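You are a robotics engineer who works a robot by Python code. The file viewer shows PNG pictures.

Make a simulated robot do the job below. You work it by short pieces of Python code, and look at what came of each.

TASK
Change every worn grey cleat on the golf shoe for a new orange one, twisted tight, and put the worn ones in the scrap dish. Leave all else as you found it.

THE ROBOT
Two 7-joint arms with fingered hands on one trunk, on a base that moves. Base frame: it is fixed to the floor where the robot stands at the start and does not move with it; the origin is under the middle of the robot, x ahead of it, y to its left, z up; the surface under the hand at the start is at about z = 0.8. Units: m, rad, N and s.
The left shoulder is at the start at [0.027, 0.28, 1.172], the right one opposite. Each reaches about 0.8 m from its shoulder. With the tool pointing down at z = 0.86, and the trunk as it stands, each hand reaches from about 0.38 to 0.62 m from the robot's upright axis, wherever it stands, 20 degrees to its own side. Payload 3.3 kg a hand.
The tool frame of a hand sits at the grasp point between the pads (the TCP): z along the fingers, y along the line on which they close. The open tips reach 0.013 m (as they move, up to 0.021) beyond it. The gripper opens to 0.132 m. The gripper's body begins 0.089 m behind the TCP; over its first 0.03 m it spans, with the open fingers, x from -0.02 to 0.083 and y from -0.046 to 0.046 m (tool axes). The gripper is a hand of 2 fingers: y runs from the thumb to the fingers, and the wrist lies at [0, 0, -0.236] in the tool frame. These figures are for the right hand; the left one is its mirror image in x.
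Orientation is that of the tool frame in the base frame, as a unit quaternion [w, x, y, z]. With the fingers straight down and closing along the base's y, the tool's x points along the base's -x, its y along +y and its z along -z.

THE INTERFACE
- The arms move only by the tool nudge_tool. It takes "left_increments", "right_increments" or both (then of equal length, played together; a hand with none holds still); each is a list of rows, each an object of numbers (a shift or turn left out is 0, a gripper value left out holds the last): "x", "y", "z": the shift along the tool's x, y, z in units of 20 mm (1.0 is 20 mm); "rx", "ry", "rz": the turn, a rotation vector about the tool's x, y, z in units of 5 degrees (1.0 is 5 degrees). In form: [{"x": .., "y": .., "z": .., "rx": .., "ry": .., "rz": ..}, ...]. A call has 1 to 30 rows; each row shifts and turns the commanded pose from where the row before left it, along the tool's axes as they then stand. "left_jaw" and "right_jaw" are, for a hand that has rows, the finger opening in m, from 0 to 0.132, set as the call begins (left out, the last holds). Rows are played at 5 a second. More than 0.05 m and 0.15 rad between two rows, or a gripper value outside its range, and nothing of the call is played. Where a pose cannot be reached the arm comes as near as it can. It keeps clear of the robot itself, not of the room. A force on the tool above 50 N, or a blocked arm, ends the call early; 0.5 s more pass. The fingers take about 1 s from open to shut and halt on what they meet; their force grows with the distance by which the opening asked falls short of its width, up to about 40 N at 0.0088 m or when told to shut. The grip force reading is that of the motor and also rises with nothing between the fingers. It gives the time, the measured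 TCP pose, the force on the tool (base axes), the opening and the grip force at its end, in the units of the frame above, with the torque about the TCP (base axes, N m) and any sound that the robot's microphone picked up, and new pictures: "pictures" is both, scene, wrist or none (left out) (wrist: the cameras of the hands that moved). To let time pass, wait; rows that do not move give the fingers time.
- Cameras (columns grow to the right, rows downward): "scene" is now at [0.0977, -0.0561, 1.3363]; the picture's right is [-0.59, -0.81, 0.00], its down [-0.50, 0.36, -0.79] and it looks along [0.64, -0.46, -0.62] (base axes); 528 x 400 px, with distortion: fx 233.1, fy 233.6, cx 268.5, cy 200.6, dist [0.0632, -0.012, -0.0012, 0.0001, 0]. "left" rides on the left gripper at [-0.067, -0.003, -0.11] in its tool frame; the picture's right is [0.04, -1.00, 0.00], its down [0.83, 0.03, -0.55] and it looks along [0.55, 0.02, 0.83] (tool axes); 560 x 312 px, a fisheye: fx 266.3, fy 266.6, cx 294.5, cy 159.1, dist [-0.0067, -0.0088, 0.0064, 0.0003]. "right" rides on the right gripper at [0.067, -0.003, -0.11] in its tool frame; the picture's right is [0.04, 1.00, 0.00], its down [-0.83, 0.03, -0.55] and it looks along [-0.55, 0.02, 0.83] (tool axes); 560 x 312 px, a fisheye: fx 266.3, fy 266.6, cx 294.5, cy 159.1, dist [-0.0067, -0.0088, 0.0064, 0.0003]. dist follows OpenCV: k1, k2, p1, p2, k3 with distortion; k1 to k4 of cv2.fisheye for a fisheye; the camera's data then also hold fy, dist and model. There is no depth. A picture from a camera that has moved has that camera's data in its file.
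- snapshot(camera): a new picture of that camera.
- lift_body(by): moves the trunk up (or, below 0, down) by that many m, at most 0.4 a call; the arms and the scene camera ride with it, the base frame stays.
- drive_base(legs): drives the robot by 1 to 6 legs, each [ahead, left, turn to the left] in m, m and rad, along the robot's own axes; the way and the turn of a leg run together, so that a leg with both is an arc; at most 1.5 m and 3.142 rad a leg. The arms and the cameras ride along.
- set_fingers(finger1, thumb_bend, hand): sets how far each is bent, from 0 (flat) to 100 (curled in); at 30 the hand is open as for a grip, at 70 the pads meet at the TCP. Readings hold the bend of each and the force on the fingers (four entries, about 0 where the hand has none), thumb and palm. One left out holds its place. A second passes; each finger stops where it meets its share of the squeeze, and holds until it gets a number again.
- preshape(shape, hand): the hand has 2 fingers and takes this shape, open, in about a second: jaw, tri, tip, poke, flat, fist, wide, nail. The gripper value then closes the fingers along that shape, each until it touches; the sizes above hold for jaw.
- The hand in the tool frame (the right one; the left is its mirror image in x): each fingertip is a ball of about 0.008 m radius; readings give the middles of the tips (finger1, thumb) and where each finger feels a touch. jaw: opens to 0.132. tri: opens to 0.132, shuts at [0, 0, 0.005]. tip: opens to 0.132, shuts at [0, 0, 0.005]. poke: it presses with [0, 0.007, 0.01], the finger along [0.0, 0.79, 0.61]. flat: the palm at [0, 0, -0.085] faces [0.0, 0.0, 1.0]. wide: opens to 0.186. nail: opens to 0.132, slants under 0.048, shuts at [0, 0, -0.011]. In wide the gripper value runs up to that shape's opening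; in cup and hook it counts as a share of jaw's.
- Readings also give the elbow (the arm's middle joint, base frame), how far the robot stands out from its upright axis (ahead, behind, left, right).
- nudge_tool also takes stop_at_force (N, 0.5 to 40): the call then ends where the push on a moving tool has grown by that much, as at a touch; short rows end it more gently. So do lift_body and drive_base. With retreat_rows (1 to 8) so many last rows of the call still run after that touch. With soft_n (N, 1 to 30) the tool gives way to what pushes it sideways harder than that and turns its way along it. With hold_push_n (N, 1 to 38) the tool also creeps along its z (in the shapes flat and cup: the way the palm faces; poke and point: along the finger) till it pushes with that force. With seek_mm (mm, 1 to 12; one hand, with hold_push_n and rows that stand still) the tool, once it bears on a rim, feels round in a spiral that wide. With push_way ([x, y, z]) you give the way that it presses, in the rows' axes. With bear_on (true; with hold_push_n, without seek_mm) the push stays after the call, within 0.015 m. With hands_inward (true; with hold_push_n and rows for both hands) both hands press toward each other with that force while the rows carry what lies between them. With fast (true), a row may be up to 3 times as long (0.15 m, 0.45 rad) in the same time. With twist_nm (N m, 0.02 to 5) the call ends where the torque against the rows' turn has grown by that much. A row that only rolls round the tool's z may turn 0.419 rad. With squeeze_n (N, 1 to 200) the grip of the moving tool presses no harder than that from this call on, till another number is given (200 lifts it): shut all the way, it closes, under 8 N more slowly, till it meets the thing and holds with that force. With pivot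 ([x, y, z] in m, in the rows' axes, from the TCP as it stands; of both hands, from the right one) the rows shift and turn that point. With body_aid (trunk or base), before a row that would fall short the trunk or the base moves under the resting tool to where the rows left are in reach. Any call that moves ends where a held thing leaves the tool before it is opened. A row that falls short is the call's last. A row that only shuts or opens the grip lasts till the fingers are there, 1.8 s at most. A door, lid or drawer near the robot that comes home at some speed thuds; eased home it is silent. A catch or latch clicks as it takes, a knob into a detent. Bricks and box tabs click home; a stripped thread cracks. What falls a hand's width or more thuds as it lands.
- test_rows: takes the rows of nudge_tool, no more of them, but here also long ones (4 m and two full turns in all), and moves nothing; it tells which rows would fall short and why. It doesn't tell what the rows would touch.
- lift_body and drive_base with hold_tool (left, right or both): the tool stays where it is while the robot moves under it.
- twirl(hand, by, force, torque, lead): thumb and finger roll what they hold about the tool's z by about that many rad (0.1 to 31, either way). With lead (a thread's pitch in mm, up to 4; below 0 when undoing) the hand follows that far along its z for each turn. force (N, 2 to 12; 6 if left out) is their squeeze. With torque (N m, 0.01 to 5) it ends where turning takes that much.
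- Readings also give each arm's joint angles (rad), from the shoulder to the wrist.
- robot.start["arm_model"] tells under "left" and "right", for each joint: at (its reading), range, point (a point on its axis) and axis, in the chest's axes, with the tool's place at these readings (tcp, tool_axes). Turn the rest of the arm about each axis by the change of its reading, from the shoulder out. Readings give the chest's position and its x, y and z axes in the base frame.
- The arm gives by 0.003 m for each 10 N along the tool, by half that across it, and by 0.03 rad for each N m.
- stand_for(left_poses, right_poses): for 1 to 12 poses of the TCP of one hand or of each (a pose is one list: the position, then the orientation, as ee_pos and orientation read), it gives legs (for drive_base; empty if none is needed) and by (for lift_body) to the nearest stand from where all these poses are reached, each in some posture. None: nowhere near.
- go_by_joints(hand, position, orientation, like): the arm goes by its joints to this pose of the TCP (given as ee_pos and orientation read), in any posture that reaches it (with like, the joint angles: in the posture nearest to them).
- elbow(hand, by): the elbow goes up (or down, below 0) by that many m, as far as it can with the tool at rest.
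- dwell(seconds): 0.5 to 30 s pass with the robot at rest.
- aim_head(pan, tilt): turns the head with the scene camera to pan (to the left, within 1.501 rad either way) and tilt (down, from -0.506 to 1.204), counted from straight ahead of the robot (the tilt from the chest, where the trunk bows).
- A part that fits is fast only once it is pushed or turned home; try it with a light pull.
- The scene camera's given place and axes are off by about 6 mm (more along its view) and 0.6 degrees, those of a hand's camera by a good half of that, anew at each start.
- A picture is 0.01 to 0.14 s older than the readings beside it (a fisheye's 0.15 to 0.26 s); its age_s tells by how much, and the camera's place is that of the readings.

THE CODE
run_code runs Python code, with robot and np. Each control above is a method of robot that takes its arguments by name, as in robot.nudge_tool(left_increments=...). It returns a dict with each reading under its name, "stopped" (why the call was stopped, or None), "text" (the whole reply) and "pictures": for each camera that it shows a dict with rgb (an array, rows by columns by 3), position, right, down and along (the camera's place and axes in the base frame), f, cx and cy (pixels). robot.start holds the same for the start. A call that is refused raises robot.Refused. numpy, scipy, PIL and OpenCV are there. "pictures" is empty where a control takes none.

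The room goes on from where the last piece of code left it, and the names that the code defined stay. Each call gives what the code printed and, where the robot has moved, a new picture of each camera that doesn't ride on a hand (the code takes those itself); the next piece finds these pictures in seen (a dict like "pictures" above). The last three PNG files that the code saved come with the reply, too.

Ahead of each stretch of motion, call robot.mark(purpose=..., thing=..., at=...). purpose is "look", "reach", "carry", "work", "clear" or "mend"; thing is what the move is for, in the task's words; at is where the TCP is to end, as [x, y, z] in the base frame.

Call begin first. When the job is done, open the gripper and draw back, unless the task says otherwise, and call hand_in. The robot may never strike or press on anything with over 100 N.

Request:
begin()

```text
The code runs in /workdir/runs/start0.
time_s: 0.0
left_ee_pos: [0.2819, -0.0286, 1.1673]
left_orientation: [-0.001, 0.0, 1.0, 0.001]
left_force: [1.1, 0.0, -0.3]
left_moment: [0.01, 0.03, -0.01]
left_opening: 0.132
left_grip_force: 0.0
left_shape: jaw
left_bend: [30.0, 30.0]
left_finger forces: [0.1, 0.0, 0.0, 0.0, 0.1, 0.0]
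left_fingertips: [[0.0002, 0.0743, 0.0044], [-0.0003, -0.0748, 0.0057]]
left_joint angles: [2.758, -0.356, -1.913, 1.161, -1.361, 1.285, -1.686]
left_elbow: [0.1436, 0.1521, 1.411]
right_ee_pos: [0.3803, -0.4206, 1.2037]
right_orientation: [0.0, 0.0, 1.0, 0.0]
right_force: [0.1, 0.0, 0.0]
right_moment: [0.01, 0.0, 0.0]
right_opening: 0.1317
right_grip_force: 0.2
right_shape: jaw
right_bend: [30.0, 30.0]
right_finger forces: [0.1, 0.0, 0.0, 0.1, 0.0, 0.0]
right_fingertips: [[-0.0003, 0.0738, 0.0049], [-0.0003, -0.0736, 0.0044]]
right_joint angles: [2.782, 0.175, 2.539, 1.176, 1.264, 1.482, 2.215]
right_elbow: [0.1575, -0.3461, 1.4246]
trunk travel left (down, up): [-0.453, 0.308]
robot x, y, heading: [-0.0002, -0.0005, 0.005]
stands out: [0.429, 0.28, 0.345, 0.512]
chest position: [0.0095, -0.0021, 1.1718]
chest axes: [[0.9994, 0.0001, -0.0352], [0.0, 1.0, 0.002], [0.0352, -0.002, 0.9994]]
head pan, tilt: [-0.628, 0.663]
at 0 s; pictures: scene
```

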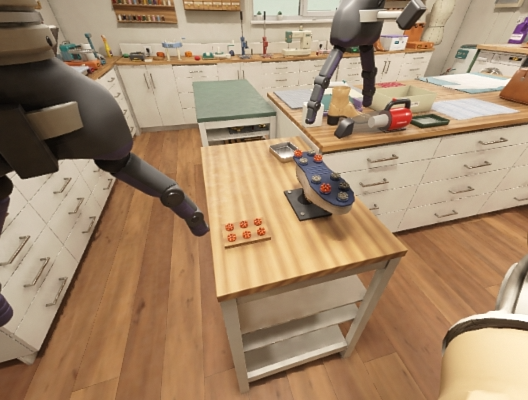

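```python
import numpy as np, cv2
from PIL import Image
print(robot.start.keys())
for k,v in robot.start.items():
    if k not in ('pictures','text'): print(k, v)
p=robot.start['pictures']['scene']
print({k:v for k,v in p.items() if k!='rgb'})
def save(rgb,name,box=None,s=3):
    im=Image.fromarray(np.asarray(rgb).astype(np.uint8))
    if box: im=im.crop(box)
    im=im.resize((int(im.width*s),int(im.height*s)),Image.LANCZOS)
    im.save(name)
save(p['rgb'],'a.png',(190,120,420,310),5)
rl=robot.snapshot(camera='left'); rr=robot.snapshot(camera='right')
print(rl.keys())
save(rl['pictures']['left']['rgb'],'l.png',s=2)
save(rr['pictures']['right']['rgb'],'r.png',s=2)
print({k:v for k,v in rl['pictures']['left'].items() if k!='rgb'})
print({k:v for k,v in rr['pictures']['right'].items() if k!='rgb'})
```

```text
dict_keys(['stopped', 'text', 'time_s', 'left_ee_pos', 'left_orientation', 'left_force', 'left_moment', 'left_opening', 'left_grip_force', 'left_shape', 'left_bend', 'left_finger forces', 'left_fingertips', 'left_joint angles', 'left_elbow', 'right_ee_pos', 'right_orientation', 'right_force', 'right_moment', 'right_opening', 'right_grip_force', 'right_shape', 'right_bend', 'right_finger forces', 'right_fingertips', 'right_joint angles', 'right_elbow', 'trunk travel left (down, up)', 'robot x, y, heading', 'stands out', 'chest position', 'chest axes', 'head pan, tilt', 'pictures', 'arm_model'])
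stopped None
time_s 0.0
left_ee_pos [0.2819, -0.0286, 1.1673]
left_orientation [-0.001, 0.0, 1.0, 0.001]
left_force [1.1, 0.0, -0.3]
left_moment [0.01, 0.03, -0.01]
left_opening 0.132
left_grip_force 0.0
left_shape jaw
left_bend [30.0, 30.0]
left_finger forces [0.1, 0.0, 0.0, 0.0, 0.1, 0.0]
left_fingertips [[0.0002, 0.0743, 0.0044], [-0.0003, -0.0748, 0.0057]]
left_joint angles [2.758, -0.356, -1.913, 1.161, -1.361, 1.285, -1.686]
left_elbow [0.1436, 0.1521, 1.411]
right_ee_pos [0.3803, -0.4206, 1.2037]
right_orientation [0.0, 0.0, 1.0, 0.0]
right_force [0.1, 0.0, 0.0]
right_moment [0.01, 0.0, 0.0]
right_opening 0.1317
right_grip_force 0.2
right_shape jaw
right_bend [30.0, 30.0]
right_finger forces [0.1, 0.0, 0.0, 0.1, 0.0, 0.0]
right_fingertips [[-0.0003, 0.0738, 0.0049], [-0.0003, -0.0736, 0.0044]]
right_joint angles [2.782, 0.175, 2.539, 1.176, 1.264, 1.482, 2.215]
right_elbow [0.1575, -0.3461, 1.4246]
trunk travel left (down, up) [-0.453, 0.308]
robot x, y, heading [-0.0002, -0.0005, 0.005]
stands out [0.429, 0.28, 0.345, 0.512]
chest position [0.0095, -0.0021, 1.1718]
chest axes [[0.9994, 0.0001, -0.0352], [0.0, 1.0, 0.002], [0.0352, -0.002, 0.9994]]
head pan, tilt [-0.628, 0.663]
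arm_model {'left': {'at': [2.75745, -0.35587, -1.91323, 1.16047, -1.36101, 1.28543, -1.68616], 'range': [[-1.15192, 2.96706], [-0.40143, 2.56563], [-2.56563, 2.56563], [0.03491, 2.51327], [-1.46608, 1.46608], [-2.00713, 2.00713], [-3.00197, 3.00197]], 'point': [[0.0166, 0.2165, 0.0004], [0.0166, 0.2825, 0.0003], [0.047, 0.2522, 0.0764], [0.1235, 0.1566, 0.2418], [0.1923, -0.0303, 0.2603], [0.2605, -0.0226, 0.2428], [0.2625, -0.0227, 0.1879]], 'axis': [[-0.0001, -1.0, 0.002], [-0.9282, 0.0008, 0.372], [-0.3487, 0.3467, -0.8708], [0.9179, 0.3143, -0.2424], [-0.2441, -0.0346, -0.9691], [-0.1149, 0.9934, -0.0065], [-0.0369, 0.0022, 0.9993]], 'slides': [False, False, False, False, False, False, False], 'tcp': [0.2692, -0.0231, 0.0067], 'tool_axes': [[-0.9993, 0.0001, -0.0369], [0.0002, 1.0, -0.0022], [0.0369, -0.0022, -0.9993]]}, 'right': {'at': [2.78188, 0.17401, 2.53963, 1.17548, 1.26275, 1.48161, 2.21395], 'range': [[-1.15192, 2.96706], [-0.40143, 2.56563], [-2.56563, 2.56563], [0.03491, 2.51327], [-1.46608, 1.46608], [-2.00713, 2.00713], [-3.00197, 3.00197]], 'point': [[0.0165, -0.2118, 0.0013], [0.0165, -0.2779, 0.0014], [0.0466, -0.2929, 0.0821], [0.1376, -0.3436, 0.2595], [0.2997, -0.4571, 0.289], [0.3563, -0.4149, 0.2847], [0.3584, -0.4151, 0.2297]], 'axis': [[-0.0001, -1.0, 0.002], [0.937, -0.0008, -0.3493], [0.3441, -0.1713, 0.9232], [0.5805, 0.8116, -0.0658], [0.0334, 0.057, 0.9978], [-0.5993, 0.8001, -0.0256], [0.0379, -0.0036, -0.9993]], 'slides': [False, False, False, False, False, False, False], 'tcp': [0.3652, -0.4157, 0.0485], 'tool_axes': [[-0.9993, -0.0001, -0.0379], [0.0001, 1.0, -0.0036], [0.0379, -0.0036, -0.9993]]}}
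{'position': array([ 0.0977, -0.0561,  1.3363]), 'right': array([-5.875e-01, -8.092e-01,  1.000e-04]), 'down': array([-0.5005,  0.3633, -0.7858]), 'along': array([ 0.6358, -0.4618, -0.6185]), 'f': 233.1, 'cx': 268.5, 'cy': 200.6, 'fy': 233.6, 'dist': array([ 0.0632, -0.012 , -0.0012,  0.0001,  0.    ]), 'model': 'radial', 'age_s': 0.039}
dict_keys(['stopped', 'text', 'taken', 'pictures'])
{'position': array([ 0.3498, -0.0301,  1.2762]), 'right': array([-0.0399, -0.9992, -0.001 ]), 'down': array([-0.8326,  0.0327,  0.5529]), 'along': array([-0.5525,  0.0229, -0.8332]), 'f': 266.3, 'cx': 294.5, 'cy': 159.1, 'fy': 266.6, 'dist': array([-0.0067, -0.0088,  0.0064,  0.0003]), 'model': 'fisheye', 'age_s': 0.175}
{'position': array([ 0.3139, -0.4217,  1.3134]), 'right': array([-4.080e-02,  9.992e-01,  7.000e-04]), 'down': array([0.8322, 0.0336, 0.5534]), 'along': array([ 0.5529,  0.0231, -0.8329]), 'f': 266.3, 'cx': 294.5, 'cy': 159.1, 'fy': 266.6, 'dist': array([-0.0067, -0.0088,  0.0064,  0.0003]), 'model': 'fisheye', 'age_s': 0.175}
at 0 s; pictures: a.png, l.png, r.png
```

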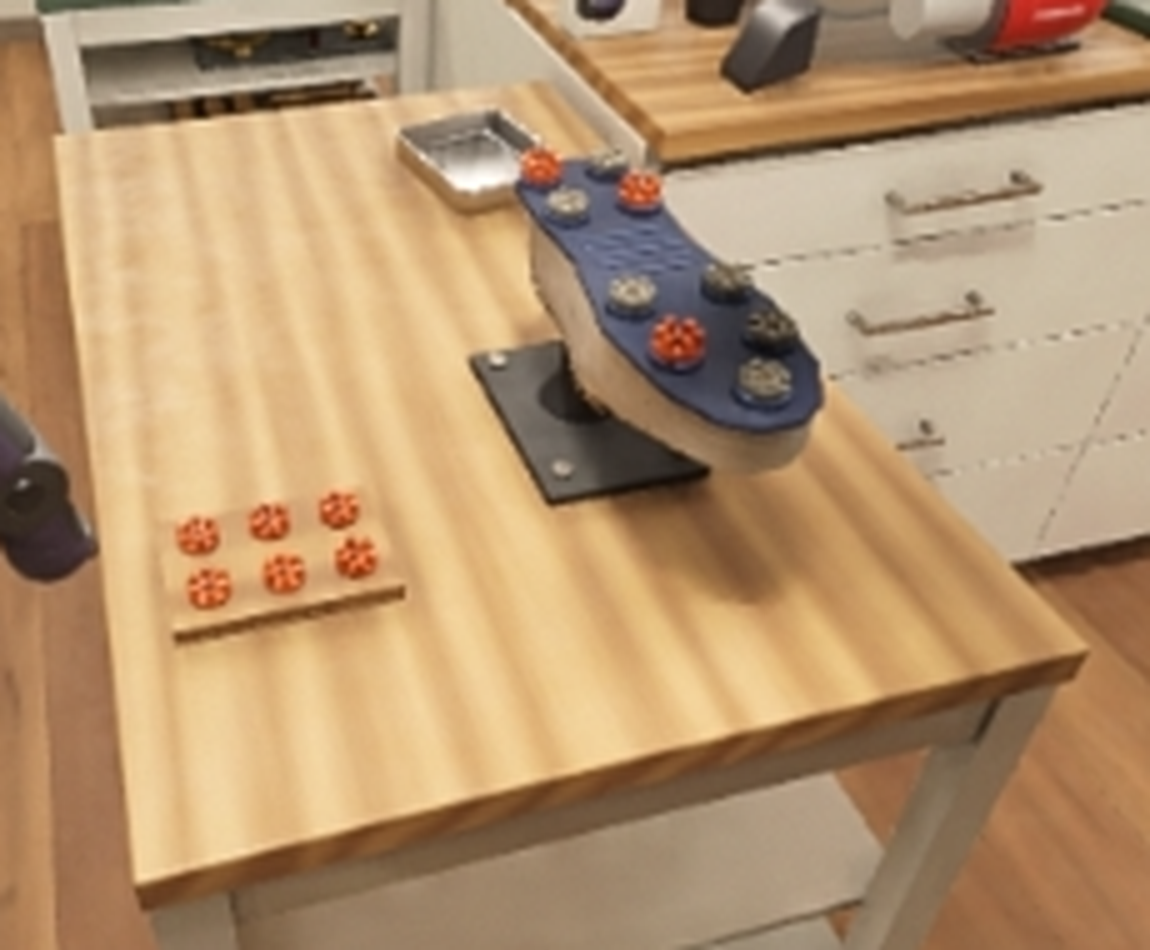

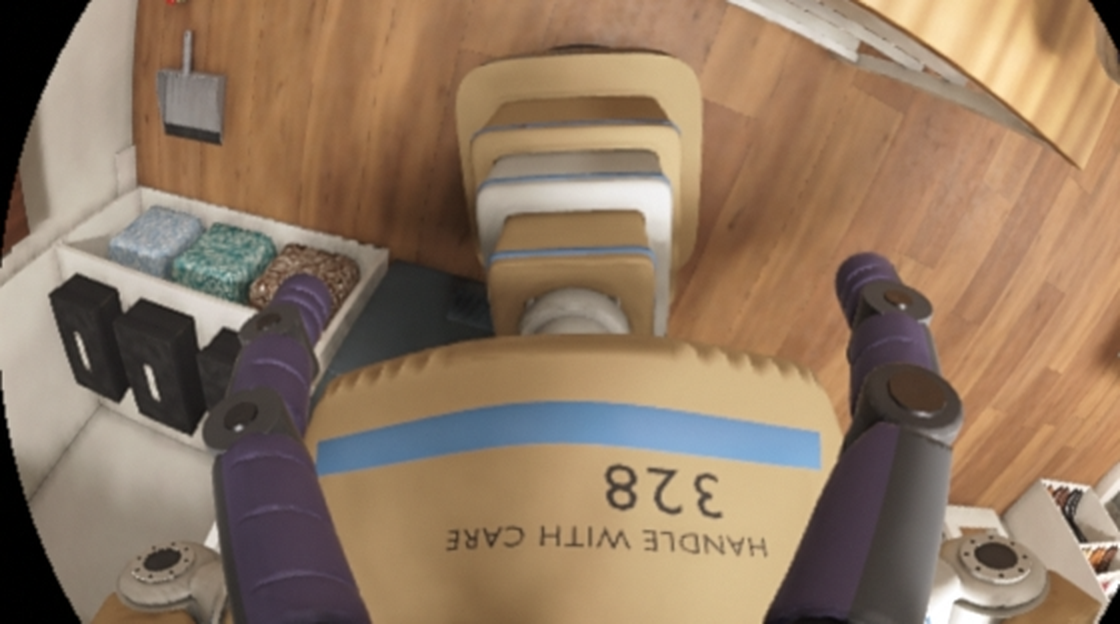

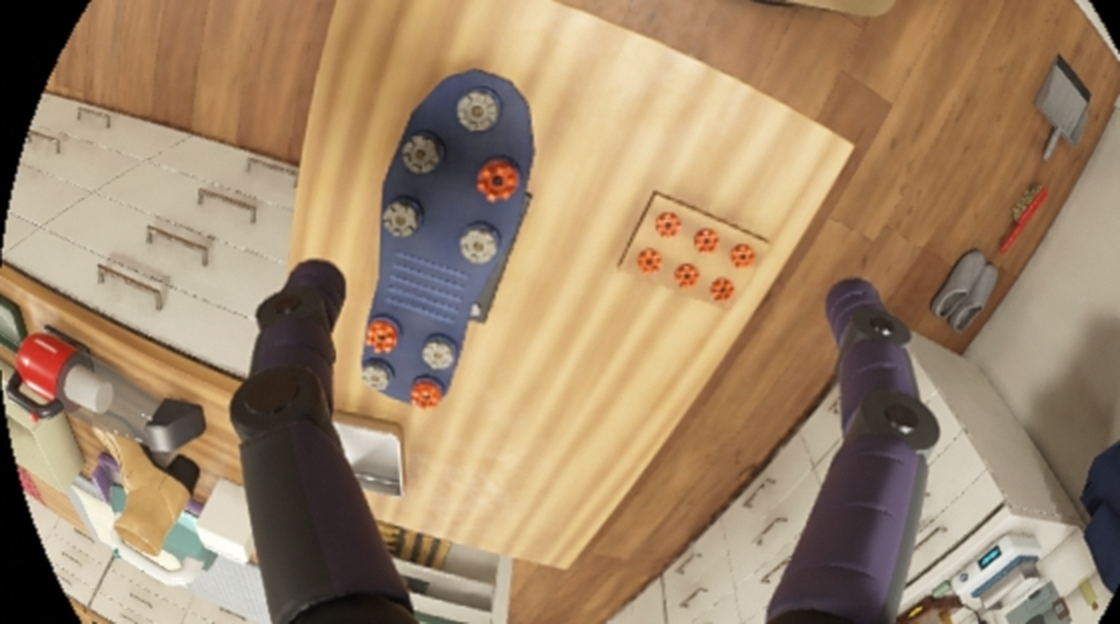

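```python
R0=rr['pictures']['right']; S0=p
save(R0['rgb'],'a.png',(165,25,285,215),6)
save(R0['rgb'],'b.png',(300,85,395,165),10)
save(S0['rgb'],'c.png',(265,135,365,225),10)
```

```text
at 0 s; pictures: a.png, b.png, c.png
```

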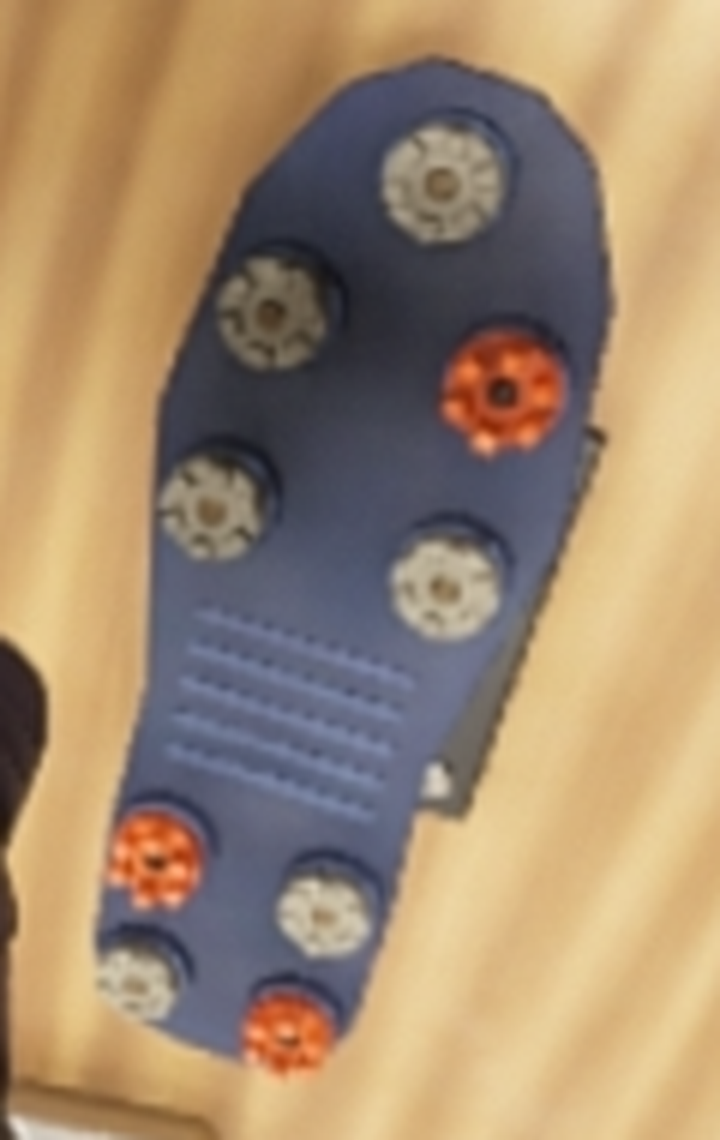

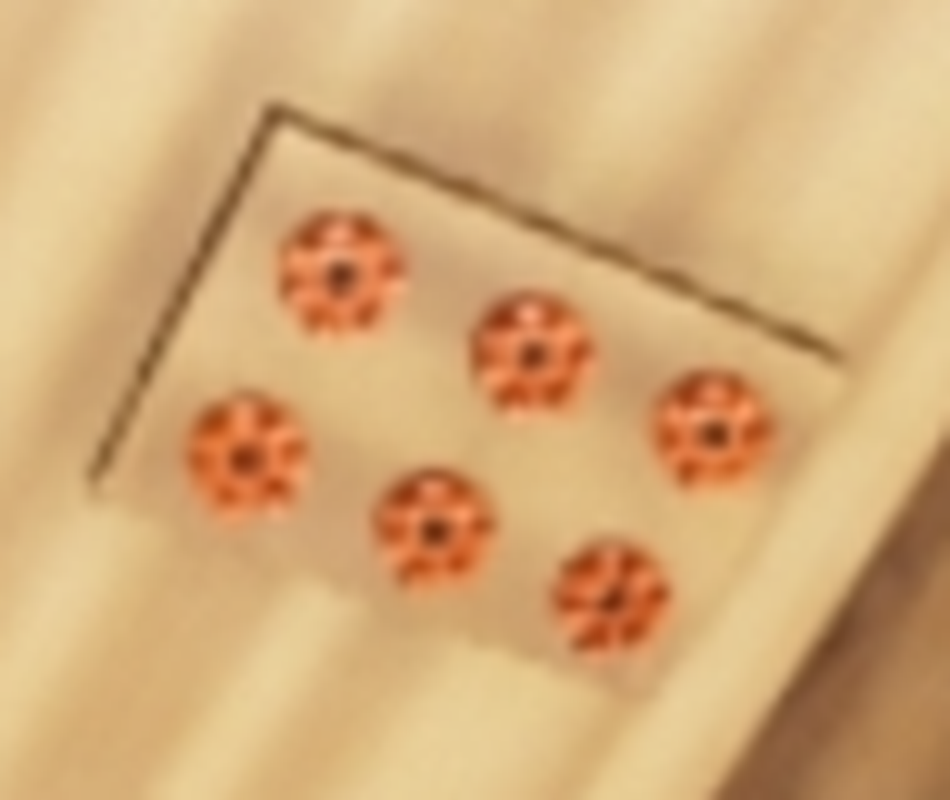

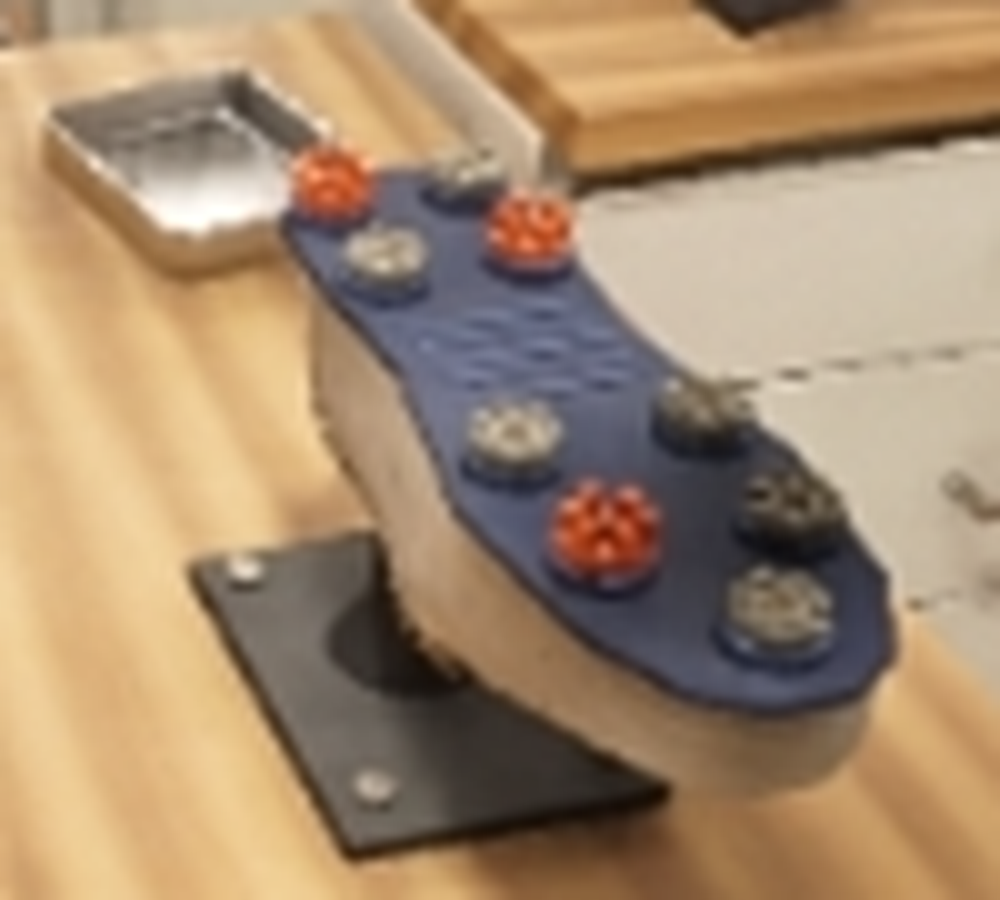

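```python
from scipy.spatial.transform import Rotation as Rot
def ray(c,u,v):
    K=np.array([[c['f'],0,c['cx']],[0,c['fy'],c['cy']],[0,0,1.]])
    pt=np.array([[[u,v]]],float)
    if c['model']=='fisheye':
        xd=(u-c['cx'])/c['f']; yd=(v-c['cy'])/c['fy']; td=np.hypot(xd,yd); k=c['dist']; t=td
        for i in range(20): t=td/(1+k[0]*t**2+k[1]*t**4+k[2]*t**6+k[3]*t**8)
        d=np.array([np.sin(t)*xd/max(td,1e-9),np.sin(t)*yd/max(td,1e-9),np.cos(t)])
    else:
        x,y=cv2.undistortPoints(pt,K,np.array(c['dist'],float))[0,0]; d=np.array([x,y,1.])
    w=d[0]*c['right']+d[1]*c['down']+d[2]*c['along']
    return np.array(c['position']),w/np.linalg.norm(w)
def proj(c,P):
    P=np.atleast_2d(P)-c['position']
    x=P@c['right'];y=P@c['down'];z=P@c['along'];k=c['dist']
    if c['model']=='fisheye':
        r=np.hypot(x,y);t=np.arctan2(r,z);td=t*(1+k[0]*t**2+k[1]*t**4+k[2]*t**6+k[3]*t**8)
        return np.stack([c['cx']+c['f']*td*x/r,c['cy']+c['fy']*td*y/r],-1)
    a=x/z;b=y/z;r2=a*a+b*b;g=1+k[0]*r2+k[1]*r2**2+k[4]*r2**3
    return np.stack([c['cx']+c['f']*(a*g+2*k[2]*a*b+k[3]*(r2+2*a*a)),c['cy']+c['fy']*(b*g+k[2]*(r2+2*b*b)+2*k[3]*a*b)],-1)
def tri(rays):
    A=np.zeros((3,3));b=np.zeros(3)
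    for o,d in rays:
        M=np.eye(3)-np.outer(d,d);A+=M;b+=M@o
    P=np.linalg.solve(A,b)
    return P,[float(np.linalg.norm((np.eye(3)-np.outer(d,d))@(P-o))) for o,d in rays]
def onz(c,u,v,z):
    o,d=ray(c,u,v);return o+d*(z-o[2])/d[2]
def un(box,s,x,y): return (box[0]+x/s-0.5,box[1]+y/s-0.5)
rp={'A':(443,184),'B':(272,314),'o1':(504,392),'C':(211,510),'D':(445,590),'o2':(155,862),'E':(323,915),'F':(137,985),'o3':(288,1040)}
sp={'A':(778,604),'B':(793,502),'o1':(605,528),'C':(703,405),'D':(514,432),'o2':(531,226),'E':(386,256),'F':(468,172),'o3':(333,182)}
np.set_printoptions(precision=4,suppress=True)
C0={}
for k in rp:
    P,e=tri([ray(R0,*un((165,25),6,*rp[k])),ray(S0,*un((265,135),10,*sp[k]))]);C0[k]=P;print(k,P,np.round(e,4))
rn=[(341,275),(533,353),(714,433),(246,458),(435,530),(613,598)]
sn=[(356,556),(284,572),(209,587),(339,508),(269,520),(198,534)]
N0=[]
for a,b in zip(rn,sn):
    P,e=tri([ray(R0,*un((300,85),10,*a)),ray(S0,*un((190,120),5,*b))]);N0.append(P);print(P,np.round(e,4))
# table corner, dish
print('corner',tri([ray(R0,*un((0,0),2,853,146)),ray(S0,*un((190,120),5,137,889))]))
print('corner',tri([ray(R0,*un((0,0),2,566,568)),ray(S0,*un((190,120),5,55,137))]))
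print('dish',tri([ray(R0,*un((0,0),2,402,494)),ray(S0,*un((265,135),10,48,112))]))
print('dish',tri([ray(R0,*un((0,0),2,398,432)),ray(S0,*un((265,135),10,185,237))]))
for q in [(48,112),(185,237),(240,68)]: print(onz(S0,*un((265,135),10,*q),0.83))
for q in [(137,889),(55,137),(1087,652),(545,80)]: print(onz(S0,*un((190,120),5,*q),0.80))
```

```text
A [ 0.3794 -0.4921  0.9749] [0.0028 0.0028]
B [ 0.4086 -0.5328  0.9741] [0.0029 0.0029]
o1 [ 0.4267 -0.4791  0.9776] [0.0025 0.0025]
C [ 0.4574 -0.5529  0.9732] [0.0026 0.0026]
D [ 0.4765 -0.4952  0.9764] [0.0026 0.0026]
o2 [ 0.556  -0.5812  0.981 ] [0.0027 0.0027]
E [ 0.5745 -0.5363  0.9768] [0.0027 0.0027]
F [ 0.6021 -0.5977  0.9774] [0.0037 0.0037]
o3 [ 0.6179 -0.552   0.9805] [0.0027 0.0027]
[ 0.5229 -0.3342  0.82  ] [0.0011 0.0011]
[ 0.5383 -0.2917  0.8192] [0.0011 0.0011]
[ 0.5543 -0.2491  0.8192] [0.0011 0.0011]
[ 0.5655 -0.3498  0.8197] [0.0014 0.0014]
[ 0.5807 -0.3072  0.8207] [0.0008 0.0008]
[ 0.5958 -0.2648  0.8207] [0.0005 0.0005]
corner (array([ 0.424 , -0.1343,  0.7911]), [0.0017692641436764136, 0.001769264143676426])
corner (array([ 1.2046, -0.4297,  0.8076]), [0.00037493025036379826, 0.0003749302503638885])
dish (array([ 0.9498, -0.6787,  0.8446]), [0.0013571954013454172, 0.001357195401345388])
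dish (array([ 0.8162, -0.6568,  0.8414]), [0.0009861136371158157, 0.0009861136371157537])
[ 0.9725 -0.6963  0.83  ]
[ 0.8311 -0.6702  0.83  ]
[ 0.9559 -0.8065  0.83  ]
[ 0.4168 -0.1337  0.8   ]
[ 1.2197 -0.4349  0.8   ]
[ 0.2288 -0.6443  0.8   ]
[ 1.0328 -0.9466  0.8   ]
at 0 s; pictures: none, as the robot has not moved
```

```python
def qdown(yaw,tilt=0):
    # yaw about base z applied to the standard down pose
    Rm=Rot.from_euler('z',yaw)*Rot.from_euler('y',-tilt)*Rot.from_quat([0,1,0,0])
    x,y,z,w=Rm.as_quat();return [float(w),float(x),float(y),float(z)]
def pose(P,yaw,tilt=0): return [float(a) for a in P]+qdown(yaw,tilt)
def sf(**k):
    try:
        r=robot.stand_for(**k);print(r['text'] if 'text' in r else r)
        return r
    except Exception as e: print('ERR',e)
G=[C0[k] for k in 'ABCDEF']
dish=np.array([0.88,-0.72,0.87])
r=sf(right_poses=[pose(g,-0.35) for g in G]); print(r)
sf(right_poses=[pose(g,-0.35) for g in G]+[pose(N0[i],-0.35) for i in (0,2,3,5)])
sf(right_poses=[pose(g,-0.35) for g in G]+[pose(N0[i],-0.35) for i in (0,2,3,5)]+[pose(dish,-0.35)])
sf(right_poses=[pose(g,-0.35) for g in G]+[pose(N0[i],-0.35) for i in (0,2,3,5)]+[pose(dish,-0.35,0.8)])
sf(right_poses=[pose(dish,-0.35)])
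sf(right_poses=[pose(dish,-0.35,0.8)])
sf(left_poses=[pose(g,-0.35) for g in G]+[pose(dish,-0.35)])
```

```text
legs: [[0.075, -0.075, 0.0], [0.0, 0.0, 0.524]]
by: 0.0
{'stopped': None, 'text': 'legs: [[0.075, -0.075, 0.0], [0.0, 0.0, 0.524]]\nby: 0.0', 'legs': [[0.075, -0.075, 0.0], [0.0, 0.0, 0.524]], 'by': 0.0, 'pictures': {}}
legs: [[0.075, -0.075, 0.0], [0.0, 0.0, 0.524]]
by: 0.0
legs: [[0.975, 0.0, 0.0], [0.0, 0.0, -0.524]]
by: 0.1
legs: [[0.75, 0.075, 0.0], [0.0, 0.0, -0.262]]
by: 0.1
legs: [[0.975, 0.0, 0.0], [0.0, 0.0, -0.262]]
by: 0.0
legs: [[0.75, 0.075, 0.0]]
by: -0.1
legs: [[0.3, -1.05, 0.0], [0.0, 0.0, -0.524]]
by: 0.2
at 0 s; pictures: scene
```

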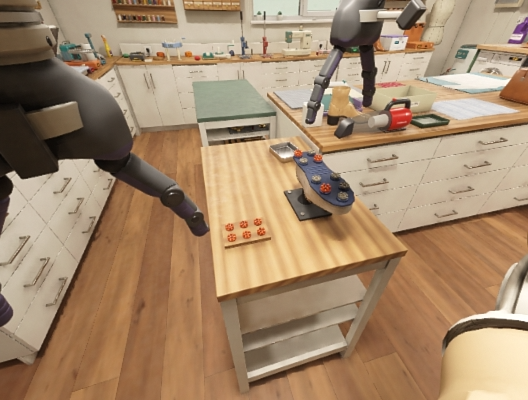

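```python
save(S0['rgb'],'a.png',None,2.4)
th=np.arctan2(-0.4349+0.1337,1.2197-0.4168);print(th)
U=np.array([np.cos(th),np.sin(th),0]);V=np.array([-np.sin(th),np.cos(th),0])
def uv(P): return np.array([P@U,P@V,P[2]])
for q in [(30,362),(115,195),(75,275),(243,392),(347,355),(140,131)]: print(q,uv(onz(S0,*q,0.0)))
for k in C0: print(k,uv(C0[k]))
for n in N0: print(uv(n))
L0=rl['pictures']['left']
for z in (0.1,0.2,0.3):
  print(z,[onz(L0,q[0]/2,q[1]/2,z)[:2] for q in [(580,50),(470,66),(456,100),(690,60),(702,100),(700,230)]])
for q in [(853,146),(566,568),(540,0),(334,0),(290,250)]: print(uv(onz(R0,q[0]/2,q[1]/2,0.8)))
for q in [(940,345),(620,612),(800,445)]: print('cab',uv(onz(R0,q[0]/2,q[1]/2,0.0)))
for q in [(48,112),(185,237),(240,68)]: print(uv(onz(S0,*un((265,135),10,*q),0.835)))
```

```text
-0.3588935069790225
(30, 362) [0.8493 0.959  0.    ]
(115, 195) [2.2075 0.8877 0.    ]
(75, 275) [1.3333 0.9322 0.    ]
(243, 392) [0.4475 0.007  0.    ]
(347, 355) [ 0.4521 -0.5163  0.    ]
(140, 131) [3.7925 0.8824 0.    ]
A [ 0.5281 -0.3275  0.9749]
B [ 0.5697 -0.3554  0.9741]
o1 [ 0.5678 -0.2987  0.9776]
C [ 0.6225 -0.357   0.9732]
D [ 0.6201 -0.2963  0.9764]
o2 [ 0.7247 -0.3489  0.981 ]
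E [ 0.7263 -0.3004  0.9768]
F [ 0.7736 -0.3482  0.9774]
o3 [ 0.7724 -0.2998  0.9805]
[ 0.607  -0.1292  0.82  ]
[ 0.6065 -0.0841  0.8192]
[ 0.6065 -0.0386  0.8192]
[ 0.6523 -0.1289  0.8197]
[ 0.6516 -0.0836  0.8207]
[ 0.6508 -0.0387  0.8207]
0.1 [array([ 0.2543, -0.0059]), array([0.2374, 0.2347]), array([0.163 , 0.2747]), array([ 0.2293, -0.2424]), array([ 0.1383, -0.2707]), array([-0.1829, -0.2788])]
0.2 [array([ 0.2624, -0.008 ]), array([0.2469, 0.2122]), array([0.1789, 0.2488]), array([ 0.2396, -0.2244]), array([ 0.1563, -0.2502]), array([-0.1376, -0.2577])]
0.3 [array([ 0.2705, -0.01  ]), array([0.2565, 0.1897]), array([0.1947, 0.2228]), array([ 0.2498, -0.2063]), array([ 0.1743, -0.2298]), array([-0.0923, -0.2365])]
[0.4455 0.0212 0.8   ]
[1.295  0.0289 0.8   ]
[ 0.4527 -0.3282  0.8   ]
[ 0.51   -0.5255  0.8   ]
[ 0.8049 -0.5186  0.8   ]
cab [0.8556 1.2817 0.    ]
cab [3.0035 0.9876 0.    ]
cab [1.4695 1.0339 0.    ]
[ 1.1448 -0.3075  0.835 ]
[ 1.0047 -0.3325  0.835 ]
[ 1.1677 -0.4154  0.835 ]
at 0 s; pictures: a.png
```

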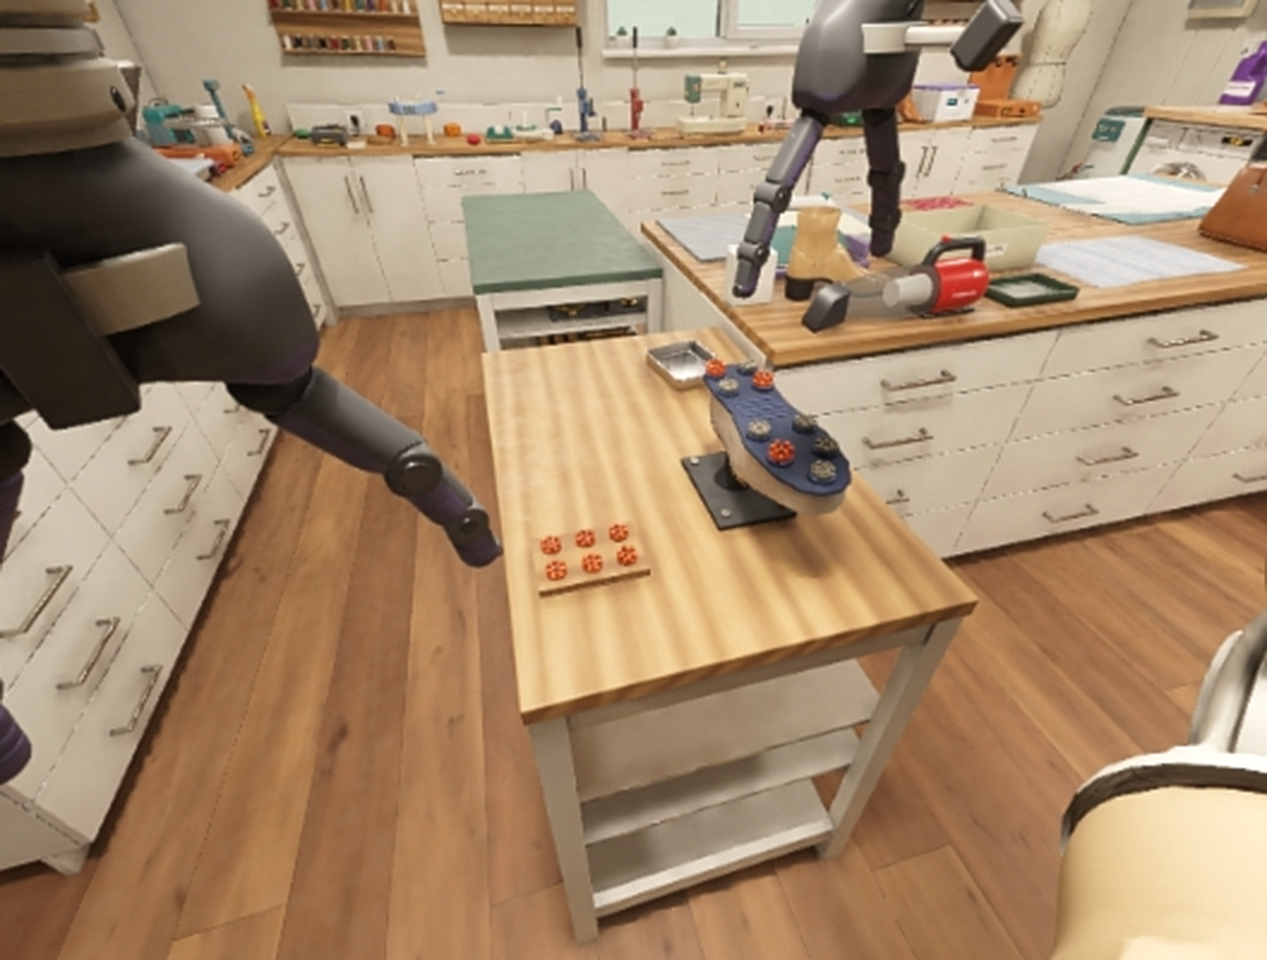

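```python
from scipy.optimize import least_squares
AM=robot.start['arm_model']['right']
q0=np.array(AM['at']);PT=np.array(AM['point']);AX=np.array(AM['axis']);AX/=np.linalg.norm(AX,axis=1)[:,None]
LO=np.array(AM['range'])[:,0];HI=np.array(AM['range'])[:,1]
TA=np.array(AM['tool_axes']).T
def rod(a,t):
    K=np.array([[0,-a[2],a[1]],[a[2],0,-a[0]],[-a[1],a[0],0]]);return np.eye(3)+np.sin(t)*K+(1-np.cos(t))*K@K
def fk(q,allp=False):
    Rm=np.eye(3);t=np.zeros(3);pts=[]
    for i in range(7):
        pts.append(Rm@PT[i]+t)
        Ri=rod(AX[i],q[i]-q0[i]);t=t+Rm@(PT[i]-Ri@PT[i]);Rm=Rm@Ri
    if allp: return Rm@np.array(AM['tcp'])+t,Rm@TA,pts
    return Rm@np.array(AM['tcp'])+t,Rm@TA
CA=np.array(robot.start['chest axes']).T;CP=np.array(robot.start['chest position'])
Pc,Rc=fk(q0);print(CA@Pc+CP,CA@Rc)
def ikdown(Pb,CPb,CAb,qs,m=0.12):
    Pc=CAb.T@(Pb-CPb);zc=CAb.T@np.array([0,0,-1.])
    def f(q):
        P,Rm=fk(np.r_[q,0]);return np.r_[P-Pc,0.3*(Rm[:,2]-zc),0.0005*(q-qs[:6])]
    s=least_squares(f,np.clip(qs[:6],LO[:6]+m+1e-3,HI[:6]-m-1e-3),bounds=(LO[:6]+m,HI[:6]-m),max_nfev=60)
    return np.r_[s.x,0],np.linalg.norm(s.fun[:6])
def W(u,v,z): return u*U+v*V+np.array([0,0,z])
T={'A':C0['A'],'B':C0['B'],'C':C0['C'],'F':C0['F'],'n0':N0[0],'n2':N0[2],'n5':N0[5],'dish':W(1.07,-0.37,0.83)}
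seeds=[q0,np.array([0.5,1.2,0,1.2,0,1.2,0]),np.array([1.5,1.5,1.5,1.2,0.5,1.2,0]),np.array([-0.3,1.4,-1.0,1.2,-0.5,1.2,0])]
import time;t0=time.time()
for u0,v0,hr,dz in [(0.913,0.341,-0.165,0.1),(0.8,0.335,-0.1,0.0),(0.8,0.335,-0.1,0.1),(0.85,0.36,-0.35,0.0),(0.9,0.37,-0.6,0.0)]:
    Rz=Rot.from_euler('z',th+hr).as_matrix();B=W(u0,v0,dz)
    print(u0,v0,hr,dz)
    for k,P in T.items():
        res=[ikdown(P,B+Rz@CP,Rz@CA,s) for s in seeds]
        ok=[r for r in res if r[1]<0.002]
        b=ok[0] if ok else min(res,key=lambda r:r[1])
        print('  ',k,len(ok),np.round(b[0],2),round(b[1],4))
print(time.time()-t0)
```

```text
[ 0.3762 -0.4179  1.2066] [[-1.     -0.      0.0027]
 [-0.0001  1.     -0.0016]
 [-0.0027 -0.0016 -1.    ]]
0.913 0.341 -0.165 0.1
   A 0 [ 1.28  2.22 -2.45  0.63 -0.83  0.97  0.  ] 0.0041
   B 1 [ 1.11  2.17 -2.45  0.81 -0.49  0.98  0.  ] 0.0
   C 1 [ 0.88  2.2  -2.24  1.12 -0.38  0.83  0.  ] 0.0
   F 4 [2.68 1.04 1.33 1.54 0.82 0.48 0.  ] 0.0
   n0 4 [ 1.89  1.81  1.87  1.66  1.   -0.11  0.  ] 0.0
   n2 4 [ 1.88  1.98  1.87  1.83  1.06 -0.24  0.  ] 0.0
   n5 4 [ 1.95  1.88  1.84  2.01  1.05 -0.34  0.  ] 0.0
   dish 3 [1.55 0.8  2.45 0.93 0.83 0.43 0.  ] 0.0
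0.8 0.335 -0.1 0.0
   A 1 [ 0.53  2.45 -2.27  1.38 -0.    0.94  0.  ] 0.0
   B 2 [ 0.48  2.41 -2.1   1.37 -0.11  0.94  0.  ] 0.0
   C 2 [ 0.12  2.32 -2.16  1.47  0.52  0.84  0.  ] 0.0
   F 3 [2.74 0.68 1.39 1.7  0.73 0.69 0.  ] 0.0
   n0 4 [ 1.95  1.48  1.49  2.24  1.35 -0.13  0.  ] 0.0
   n2 0 [ 1.51  1.78  1.97  2.39  1.35 -0.19  0.  ] 0.0123
   n5 0 [ 1.77  1.67  1.75  2.39  1.35 -0.18  0.  ] 0.0405
   dish 2 [1.87 0.75 2.41 0.89 0.76 0.74 0.  ] 0.0
0.8 0.335 -0.1 0.1
   A 1 [ 0.87  2.36 -2.28  1.34 -0.35  0.71  0.  ] 0.0
   B 1 [ 0.76  2.27 -2.2   1.34 -0.27  0.72  0.  ] 0.0
   C 4 [2.85 1.26 0.88 1.33 1.11 0.41 0.  ] 0.0
   F 4 [2.52 0.89 1.57 1.68 0.74 0.44 0.  ] 0.0
   n0 4 [ 2.05  1.63  1.83  2.01  0.92 -0.3   0.  ] 0.0
   n2 4 [ 2.03  1.87  1.84  2.18  1.05 -0.47  0.  ] 0.0
   n5 4 [ 2.12  1.79  1.85  2.31  1.   -0.59  0.  ] 0.0
   dish 2 [ 1.28  0.87 -2.39  0.33 -0.77  0.84  0.  ] 0.0
0.85 0.36 -0.35 0.0
   A 2 [ 0.15  2.23 -2.01  1.23  0.43  0.98  0.  ] 0.0
   B 2 [-0.08  2.12 -2.02  1.07  0.9   0.93  0.  ] 0.0
   C 3 [2.85 0.92 1.34 1.24 0.83 0.86 0.  ] 0.0
   F 3 [2.56 0.63 1.74 1.5  0.75 0.77 0.  ] 0.0
   n0 4 [ 2.25  1.12  1.49  2.2   1.   -0.06  0.  ] 0.0
   n2 0 [ 1.69  1.34  1.79  2.39  1.35 -0.19  0.  ] 0.0116
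   n5 0 [ 1.58  1.2   1.93  2.39  1.35 -0.18  0.  ] 0.0362
   dish 0 [1.66 0.6  2.45 0.5  1.02 0.77 0.  ] 0.0202
0.9 0.37 -0.6 0.0
   A 4 [2.85 1.03 1.55 0.94 0.75 1.06 0.  ] 0.0
   B 4 [2.71 1.03 1.75 0.86 0.74 1.11 0.  ] 0.0
   C 4 [2.57 0.9  1.83 1.   0.79 1.   0.  ] 0.0
   F 3 [2.38 0.57 2.05 1.24 0.81 0.88 0.  ] 0.0
   n0 4 [2.27 0.85 1.78 2.12 0.74 0.02 0.  ] 0.0
   n2 0 [ 1.65  0.92  1.82  2.39  1.35 -0.19  0.  ] 0.0025
   n5 0 [ 1.59  2.39 -1.88  2.39 -1.35 -0.18  0.  ] 0.0233
   dish 0 [1.63 0.37 2.45 0.44 0.99 0.74 0.  ] 0.048
8.428212881088257
at 0 s; pictures: none, as the robot has not moved
```

```python
def ikm(Pb,CPb,CAb,qs,zb=np.array([0,0,-1.])):
    Pc=CAb.T@(Pb-CPb);zc=CAb.T@zb
    lo=LO[:6].copy();hi=HI[:6].copy();lo[3]=0.35
    def f(q):
        P,Rm=fk(np.r_[q,0]);return np.r_[P-Pc,0.3*(Rm[:,2]-zc),0.004*np.exp(-(q-lo)/0.2),0.004*np.exp(-(hi-q)/0.2)]
    s=least_squares(f,qs[:6],max_nfev=40)
    q=s.x;return np.r_[q,0],np.linalg.norm(s.fun[:6]),min((q-lo).min(),(hi-q).min())
def vclear(hr): return 0.025+0.035+(0.25-0.06)*np.cos(hr)+(0.27-0.06)*abs(np.sin(hr))+0.06
out=[];t0=time.time()
for hr in (-0.2,-0.45,-0.7):
  for u0 in (0.85,0.92,1.0):
    for dz in (0.0,0.05,0.1,0.15):
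      v0=vclear(hr);Rz=Rot.from_euler('z',th+hr).as_matrix();B=W(u0,v0,dz);row=[]
      for k in ('A','B','F','n2','n5','dish'):
        zb=np.array([0,0,-1.])
        if k=='dish':
            d=T[k]-(B+Rz@np.array([0.027,-0.28,0]));d[2]=0;d/=np.linalg.norm(d);zb=np.cos(0.45)*zb+np.sin(0.45)*d
        q,e,m=ikm(T[k],B+Rz@CP,Rz@CA,np.array([2.4,1.0,1.7,1.4,0.8,0.6]),zb)
        row.append(round(m,2) if e<0.002 else -round(e,3))
      print(hr,u0,round(v0,3),dz,row,min(row))
print(time.time()-t0)
```

```text
-0.2 0.85 0.348 0.0 [np.float64(-0.025), np.float64(-0.016), np.float64(0.4), np.float64(0.13), np.float64(-0.01), np.float64(0.58)] -0.025
-0.2 0.85 0.348 0.05 [np.float64(-0.025), np.float64(-0.014), np.float64(0.5), np.float64(0.28), np.float64(0.13), np.float64(0.59)] -0.025
-0.2 0.85 0.348 0.1 [np.float64(0.04), np.float64(-0.014), np.float64(0.59), np.float64(0.42), np.float64(0.28), np.float64(0.62)] -0.014
-0.2 0.85 0.348 0.15 [np.float64(0.21), np.float64(0.18), np.float64(0.69), np.float64(0.58), np.float64(0.45), np.float64(0.61)] 0.18
-0.2 0.92 0.348 0.0 [np.float64(-0.061), np.float64(-0.048), np.float64(0.29), np.float64(0.23), np.float64(0.17), np.float64(0.57)] -0.061
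-0.2 0.92 0.348 0.05 [np.float64(-0.064), np.float64(-0.049), np.float64(0.39), np.float64(0.35), np.float64(0.32), np.float64(0.57)] -0.064
-0.2 0.92 0.348 0.1 [np.float64(0.19), np.float64(0.17), np.float64(0.49), np.float64(0.47), np.float64(0.47), np.float64(0.6)] 0.17
-0.2 0.92 0.348 0.15 [np.float64(0.28), np.float64(-0.004), np.float64(0.58), np.float64(0.56), np.float64(0.6), np.float64(0.6)] -0.004
-0.2 1.0 0.348 0.0 [np.float64(-0.107), np.float64(-0.091), np.float64(0.03), np.float64(0.29), np.float64(0.26), np.float64(0.58)] -0.107
-0.2 1.0 0.348 0.05 [np.float64(-0.112), np.float64(-0.095), np.float64(0.15), np.float64(0.38), np.float64(0.36), np.float64(0.54)] -0.112
-0.2 1.0 0.348 0.1 [np.float64(-0.027), np.float64(-0.019), np.float64(0.25), np.float64(0.43), np.float64(0.46), np.float64(0.55)] -0.027
-0.2 1.0 0.348 0.15 [np.float64(-0.032), np.float64(-0.024), np.float64(0.35), np.float64(0.36), np.float64(0.48), np.float64(0.63)] -0.032
-0.45 0.85 0.382 0.0 [np.float64(0.02), np.float64(0.11), np.float64(0.54), np.float64(0.06), np.float64(-0.04), np.float64(0.56)] -0.04
-0.45 0.85 0.382 0.05 [np.float64(0.19), np.float64(0.29), np.float64(0.59), np.float64(0.18), np.float64(0.09), np.float64(0.53)] 0.09
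-0.45 0.85 0.382 0.1 [np.float64(0.36), np.float64(0.45), np.float64(0.52), np.float64(0.32), np.float64(0.23), np.float64(0.34)] 0.23
-0.45 0.85 0.382 0.15 [np.float64(0.51), np.float64(0.52), np.float64(0.46), np.float64(0.48), np.float64(0.4), np.float64(-0.003)] -0.003
-0.45 0.92 0.382 0.0 [np.float64(-0.017), np.float64(-0.007), np.float64(0.47), np.float64(0.27), np.float64(0.13), np.float64(0.56)] -0.017
-0.45 0.92 0.382 0.05 [np.float64(-0.017), np.float64(-0.007), np.float64(0.58), np.float64(0.38), np.float64(0.24), np.float64(0.56)] -0.017
-0.45 0.92 0.382 0.1 [np.float64(-0.018), np.float64(-0.008), np.float64(0.61), np.float64(0.51), np.float64(0.38), np.float64(0.57)] -0.018
-0.45 0.92 0.382 0.15 [np.float64(-0.021), np.float64(-0.01), np.float64(0.5), np.float64(0.66), np.float64(0.53), np.float64(0.45)] -0.021
-0.45 1.0 0.382 0.0 [np.float64(-0.054), np.float64(-0.036), np.float64(0.34), np.float64(0.22), np.float64(0.35), np.float64(0.58)] -0.054
-0.45 1.0 0.382 0.05 [np.float64(-0.057), np.float64(-0.043), np.float64(0.47), np.float64(0.34), np.float64(0.45), np.float64(0.6)] -0.057
-0.45 1.0 0.382 0.1 [np.float64(-0.06), np.float64(-0.047), np.float64(0.59), np.float64(0.54), np.float64(0.61), np.float64(0.6)] -0.06
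-0.45 1.0 0.382 0.15 [np.float64(-0.024), np.float64(-0.021), np.float64(0.58), np.float64(0.71), np.float64(0.72), np.float64(0.6)] -0.024
-0.7 0.85 0.401 0.0 [np.float64(0.46), np.float64(0.24), np.float64(0.08), np.float64(0.1), np.float64(0.05), np.float64(-0.015)] -0.015
-0.7 0.85 0.401 0.05 [np.float64(0.44), np.float64(0.18), np.float64(0.1), np.float64(0.22), np.float64(0.17), np.float64(-0.025)] -0.025
-0.7 0.85 0.401 0.1 [np.float64(0.31), np.float64(0.04), np.float64(0.07), np.float64(0.29), np.float64(0.31), np.float64(-0.039)] -0.039
-0.7 0.85 0.401 0.15 [np.float64(0.08), np.float64(-0.006), np.float64(-0.002), np.float64(0.23), np.float64(0.3), np.float64(-0.058)] -0.058
-0.7 0.92 0.401 0.0 [np.float64(0.28), np.float64(0.11), np.float64(0.23), np.float64(0.23), np.float64(0.14), np.float64(0.26)] 0.11
-0.7 0.92 0.401 0.05 [np.float64(0.29), np.float64(-0.002), np.float64(0.24), np.float64(0.34), np.float64(0.25), np.float64(0.1)] -0.002
-0.7 0.92 0.401 0.1 [np.float64(0.11), np.float64(-0.007), np.float64(0.19), np.float64(0.45), np.float64(0.33), np.float64(-0.011)] -0.011
-0.7 0.92 0.401 0.15 [np.float64(-0.008), np.float64(-0.016), np.float64(0.08), np.float64(0.39), np.float64(0.29), np.float64(-0.029)] -0.029
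-0.7 1.0 0.401 0.0 [np.float64(-0.02), np.float64(-0.023), np.float64(0.31), np.float64(0.46), np.float64(0.32), np.float64(0.5)] -0.023
-0.7 1.0 0.401 0.05 [np.float64(-0.019), np.float64(-0.023), np.float64(0.29), np.float64(0.56), np.float64(0.42), np.float64(0.5)] -0.023
-0.7 1.0 0.401 0.1 [np.float64(-0.023), np.float64(-0.027), np.float64(0.2), np.float64(0.62), np.float64(0.53), np.float64(0.3)] -0.027
-0.7 1.0 0.401 0.15 [np.float64(-0.033), np.float64(-0.037), np.float64(0.05), np.float64(0.53), np.float64(0.46), np.float64(-0.004)] -0.037
7.690037488937378
at 0 s; pictures: none, as the robot has not moved
```

```python
def leg(a,b):
    d=Rot.from_euler('z',-a[2]).as_matrix()[:2,:2]@(np.array(b[:2])-a[:2]);t=b[2]-a[2]
    M=np.array([[np.sin(t)/t,-(1-np.cos(t))/t],[(1-np.cos(t))/t,np.sin(t)/t]])
    return [*np.linalg.solve(M,d),t]
def run(a,l,s):
    t=l[2]*s+1e-9;M=np.array([[np.sin(t)/t,-(1-np.cos(t))/t],[(1-np.cos(t))/t,np.sin(t)/t]])
    return np.r_[a[:2]+Rot.from_euler('z',a[2]).as_matrix()[:2,:2]@M@(np.array(l[:2])*s),a[2]+t]
a0=np.array([0,0,0.005]);a1=np.r_[W(0.16,0.37,0)[:2],th];a2=np.r_[W(0.84,0.375,0)[:2],th-0.42]
legs=[leg(a0,a1),leg(a1,a2)];print(legs)
fp=[np.array([sx*0.215+0.06*np.cos(t),sy*0.195+0.06*np.sin(t)]) for sx in(-1,-.5,0,.5,1) for sy in(-1,-.5,0,.5,1) for t in np.linspace(0,6.28,16)]
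for a,l in zip((a0,a1),legs):
    for s in np.linspace(0,1,7):
        b=run(a,l,s);Rz=Rot.from_euler('z',b[2]).as_matrix()[:2,:2]
        pts=np.array([uv(np.r_[b[:2]+Rz@f,0]) for f in fp])
        d=np.hypot(np.maximum(0.44-pts[:,0],0),np.maximum(pts[:,1]-0.027,0)).min()
        print(uv(np.r_[b[:2],b[2]]),round(d,3),round(pts[:,1].max(),2))
for q in [(388,250),(140,187),(135,60),(190,140),(390,262),(490,280)]: print(uv(onz(L0,q[0]/2,q[1]/2,0.0)),uv(onz(L0,q[0]/2,q[1]/2,0.3)))
```

```text
[[np.float64(0.2255508100827716), np.float64(0.3367965768036245), np.float64(-0.3638935069790225)], [np.float64(0.6689244877826274), np.float64(0.1477262829984017), np.float64(-0.42)]]
[0.    0.    0.005] 0.11 0.32
[ 0.0171  0.0653 -0.0556] 0.1 0.38
[ 0.0382  0.1295 -0.1163] 0.087 0.43
[ 0.0631  0.1923 -0.1769] 0.072 0.48
[ 0.0918  0.2535 -0.2376] 0.068 0.53
[ 0.1241  0.3128 -0.2982] 0.078 0.58
[ 0.16    0.37   -0.3589] 0.102 0.62
[ 0.16    0.37   -0.3589] 0.102 0.62
[ 0.2723  0.3907 -0.4289] 0.095 0.66
[ 0.3857  0.4035 -0.4989] 0.094 0.69
[ 0.4997  0.4083 -0.5689] 0.086 0.7
[ 0.6138  0.4052 -0.6389] 0.071 0.71
[ 0.7274  0.394  -0.7089] 0.05 0.71
[ 0.84    0.375  -0.7789] 0.023 0.7
[-0.4261  0.4349  0.    ] [-0.2465  0.3549  0.3   ]
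[-0.4396  1.3824  0.    ] [-0.2568  1.0797  0.3   ]
[-0.0159  1.4038  0.    ] [0.0673 1.096  0.3   ]
[-0.2386  1.1417  0.    ] [-0.1031  0.8956  0.3   ]
[-0.4625  0.424  -0.    ] [-0.2743  0.3466  0.3   ]
[-0.4321  0.1317  0.    ] [-0.2511  0.123   0.3   ]
at 0 s; pictures: none, as the robot has not moved
```

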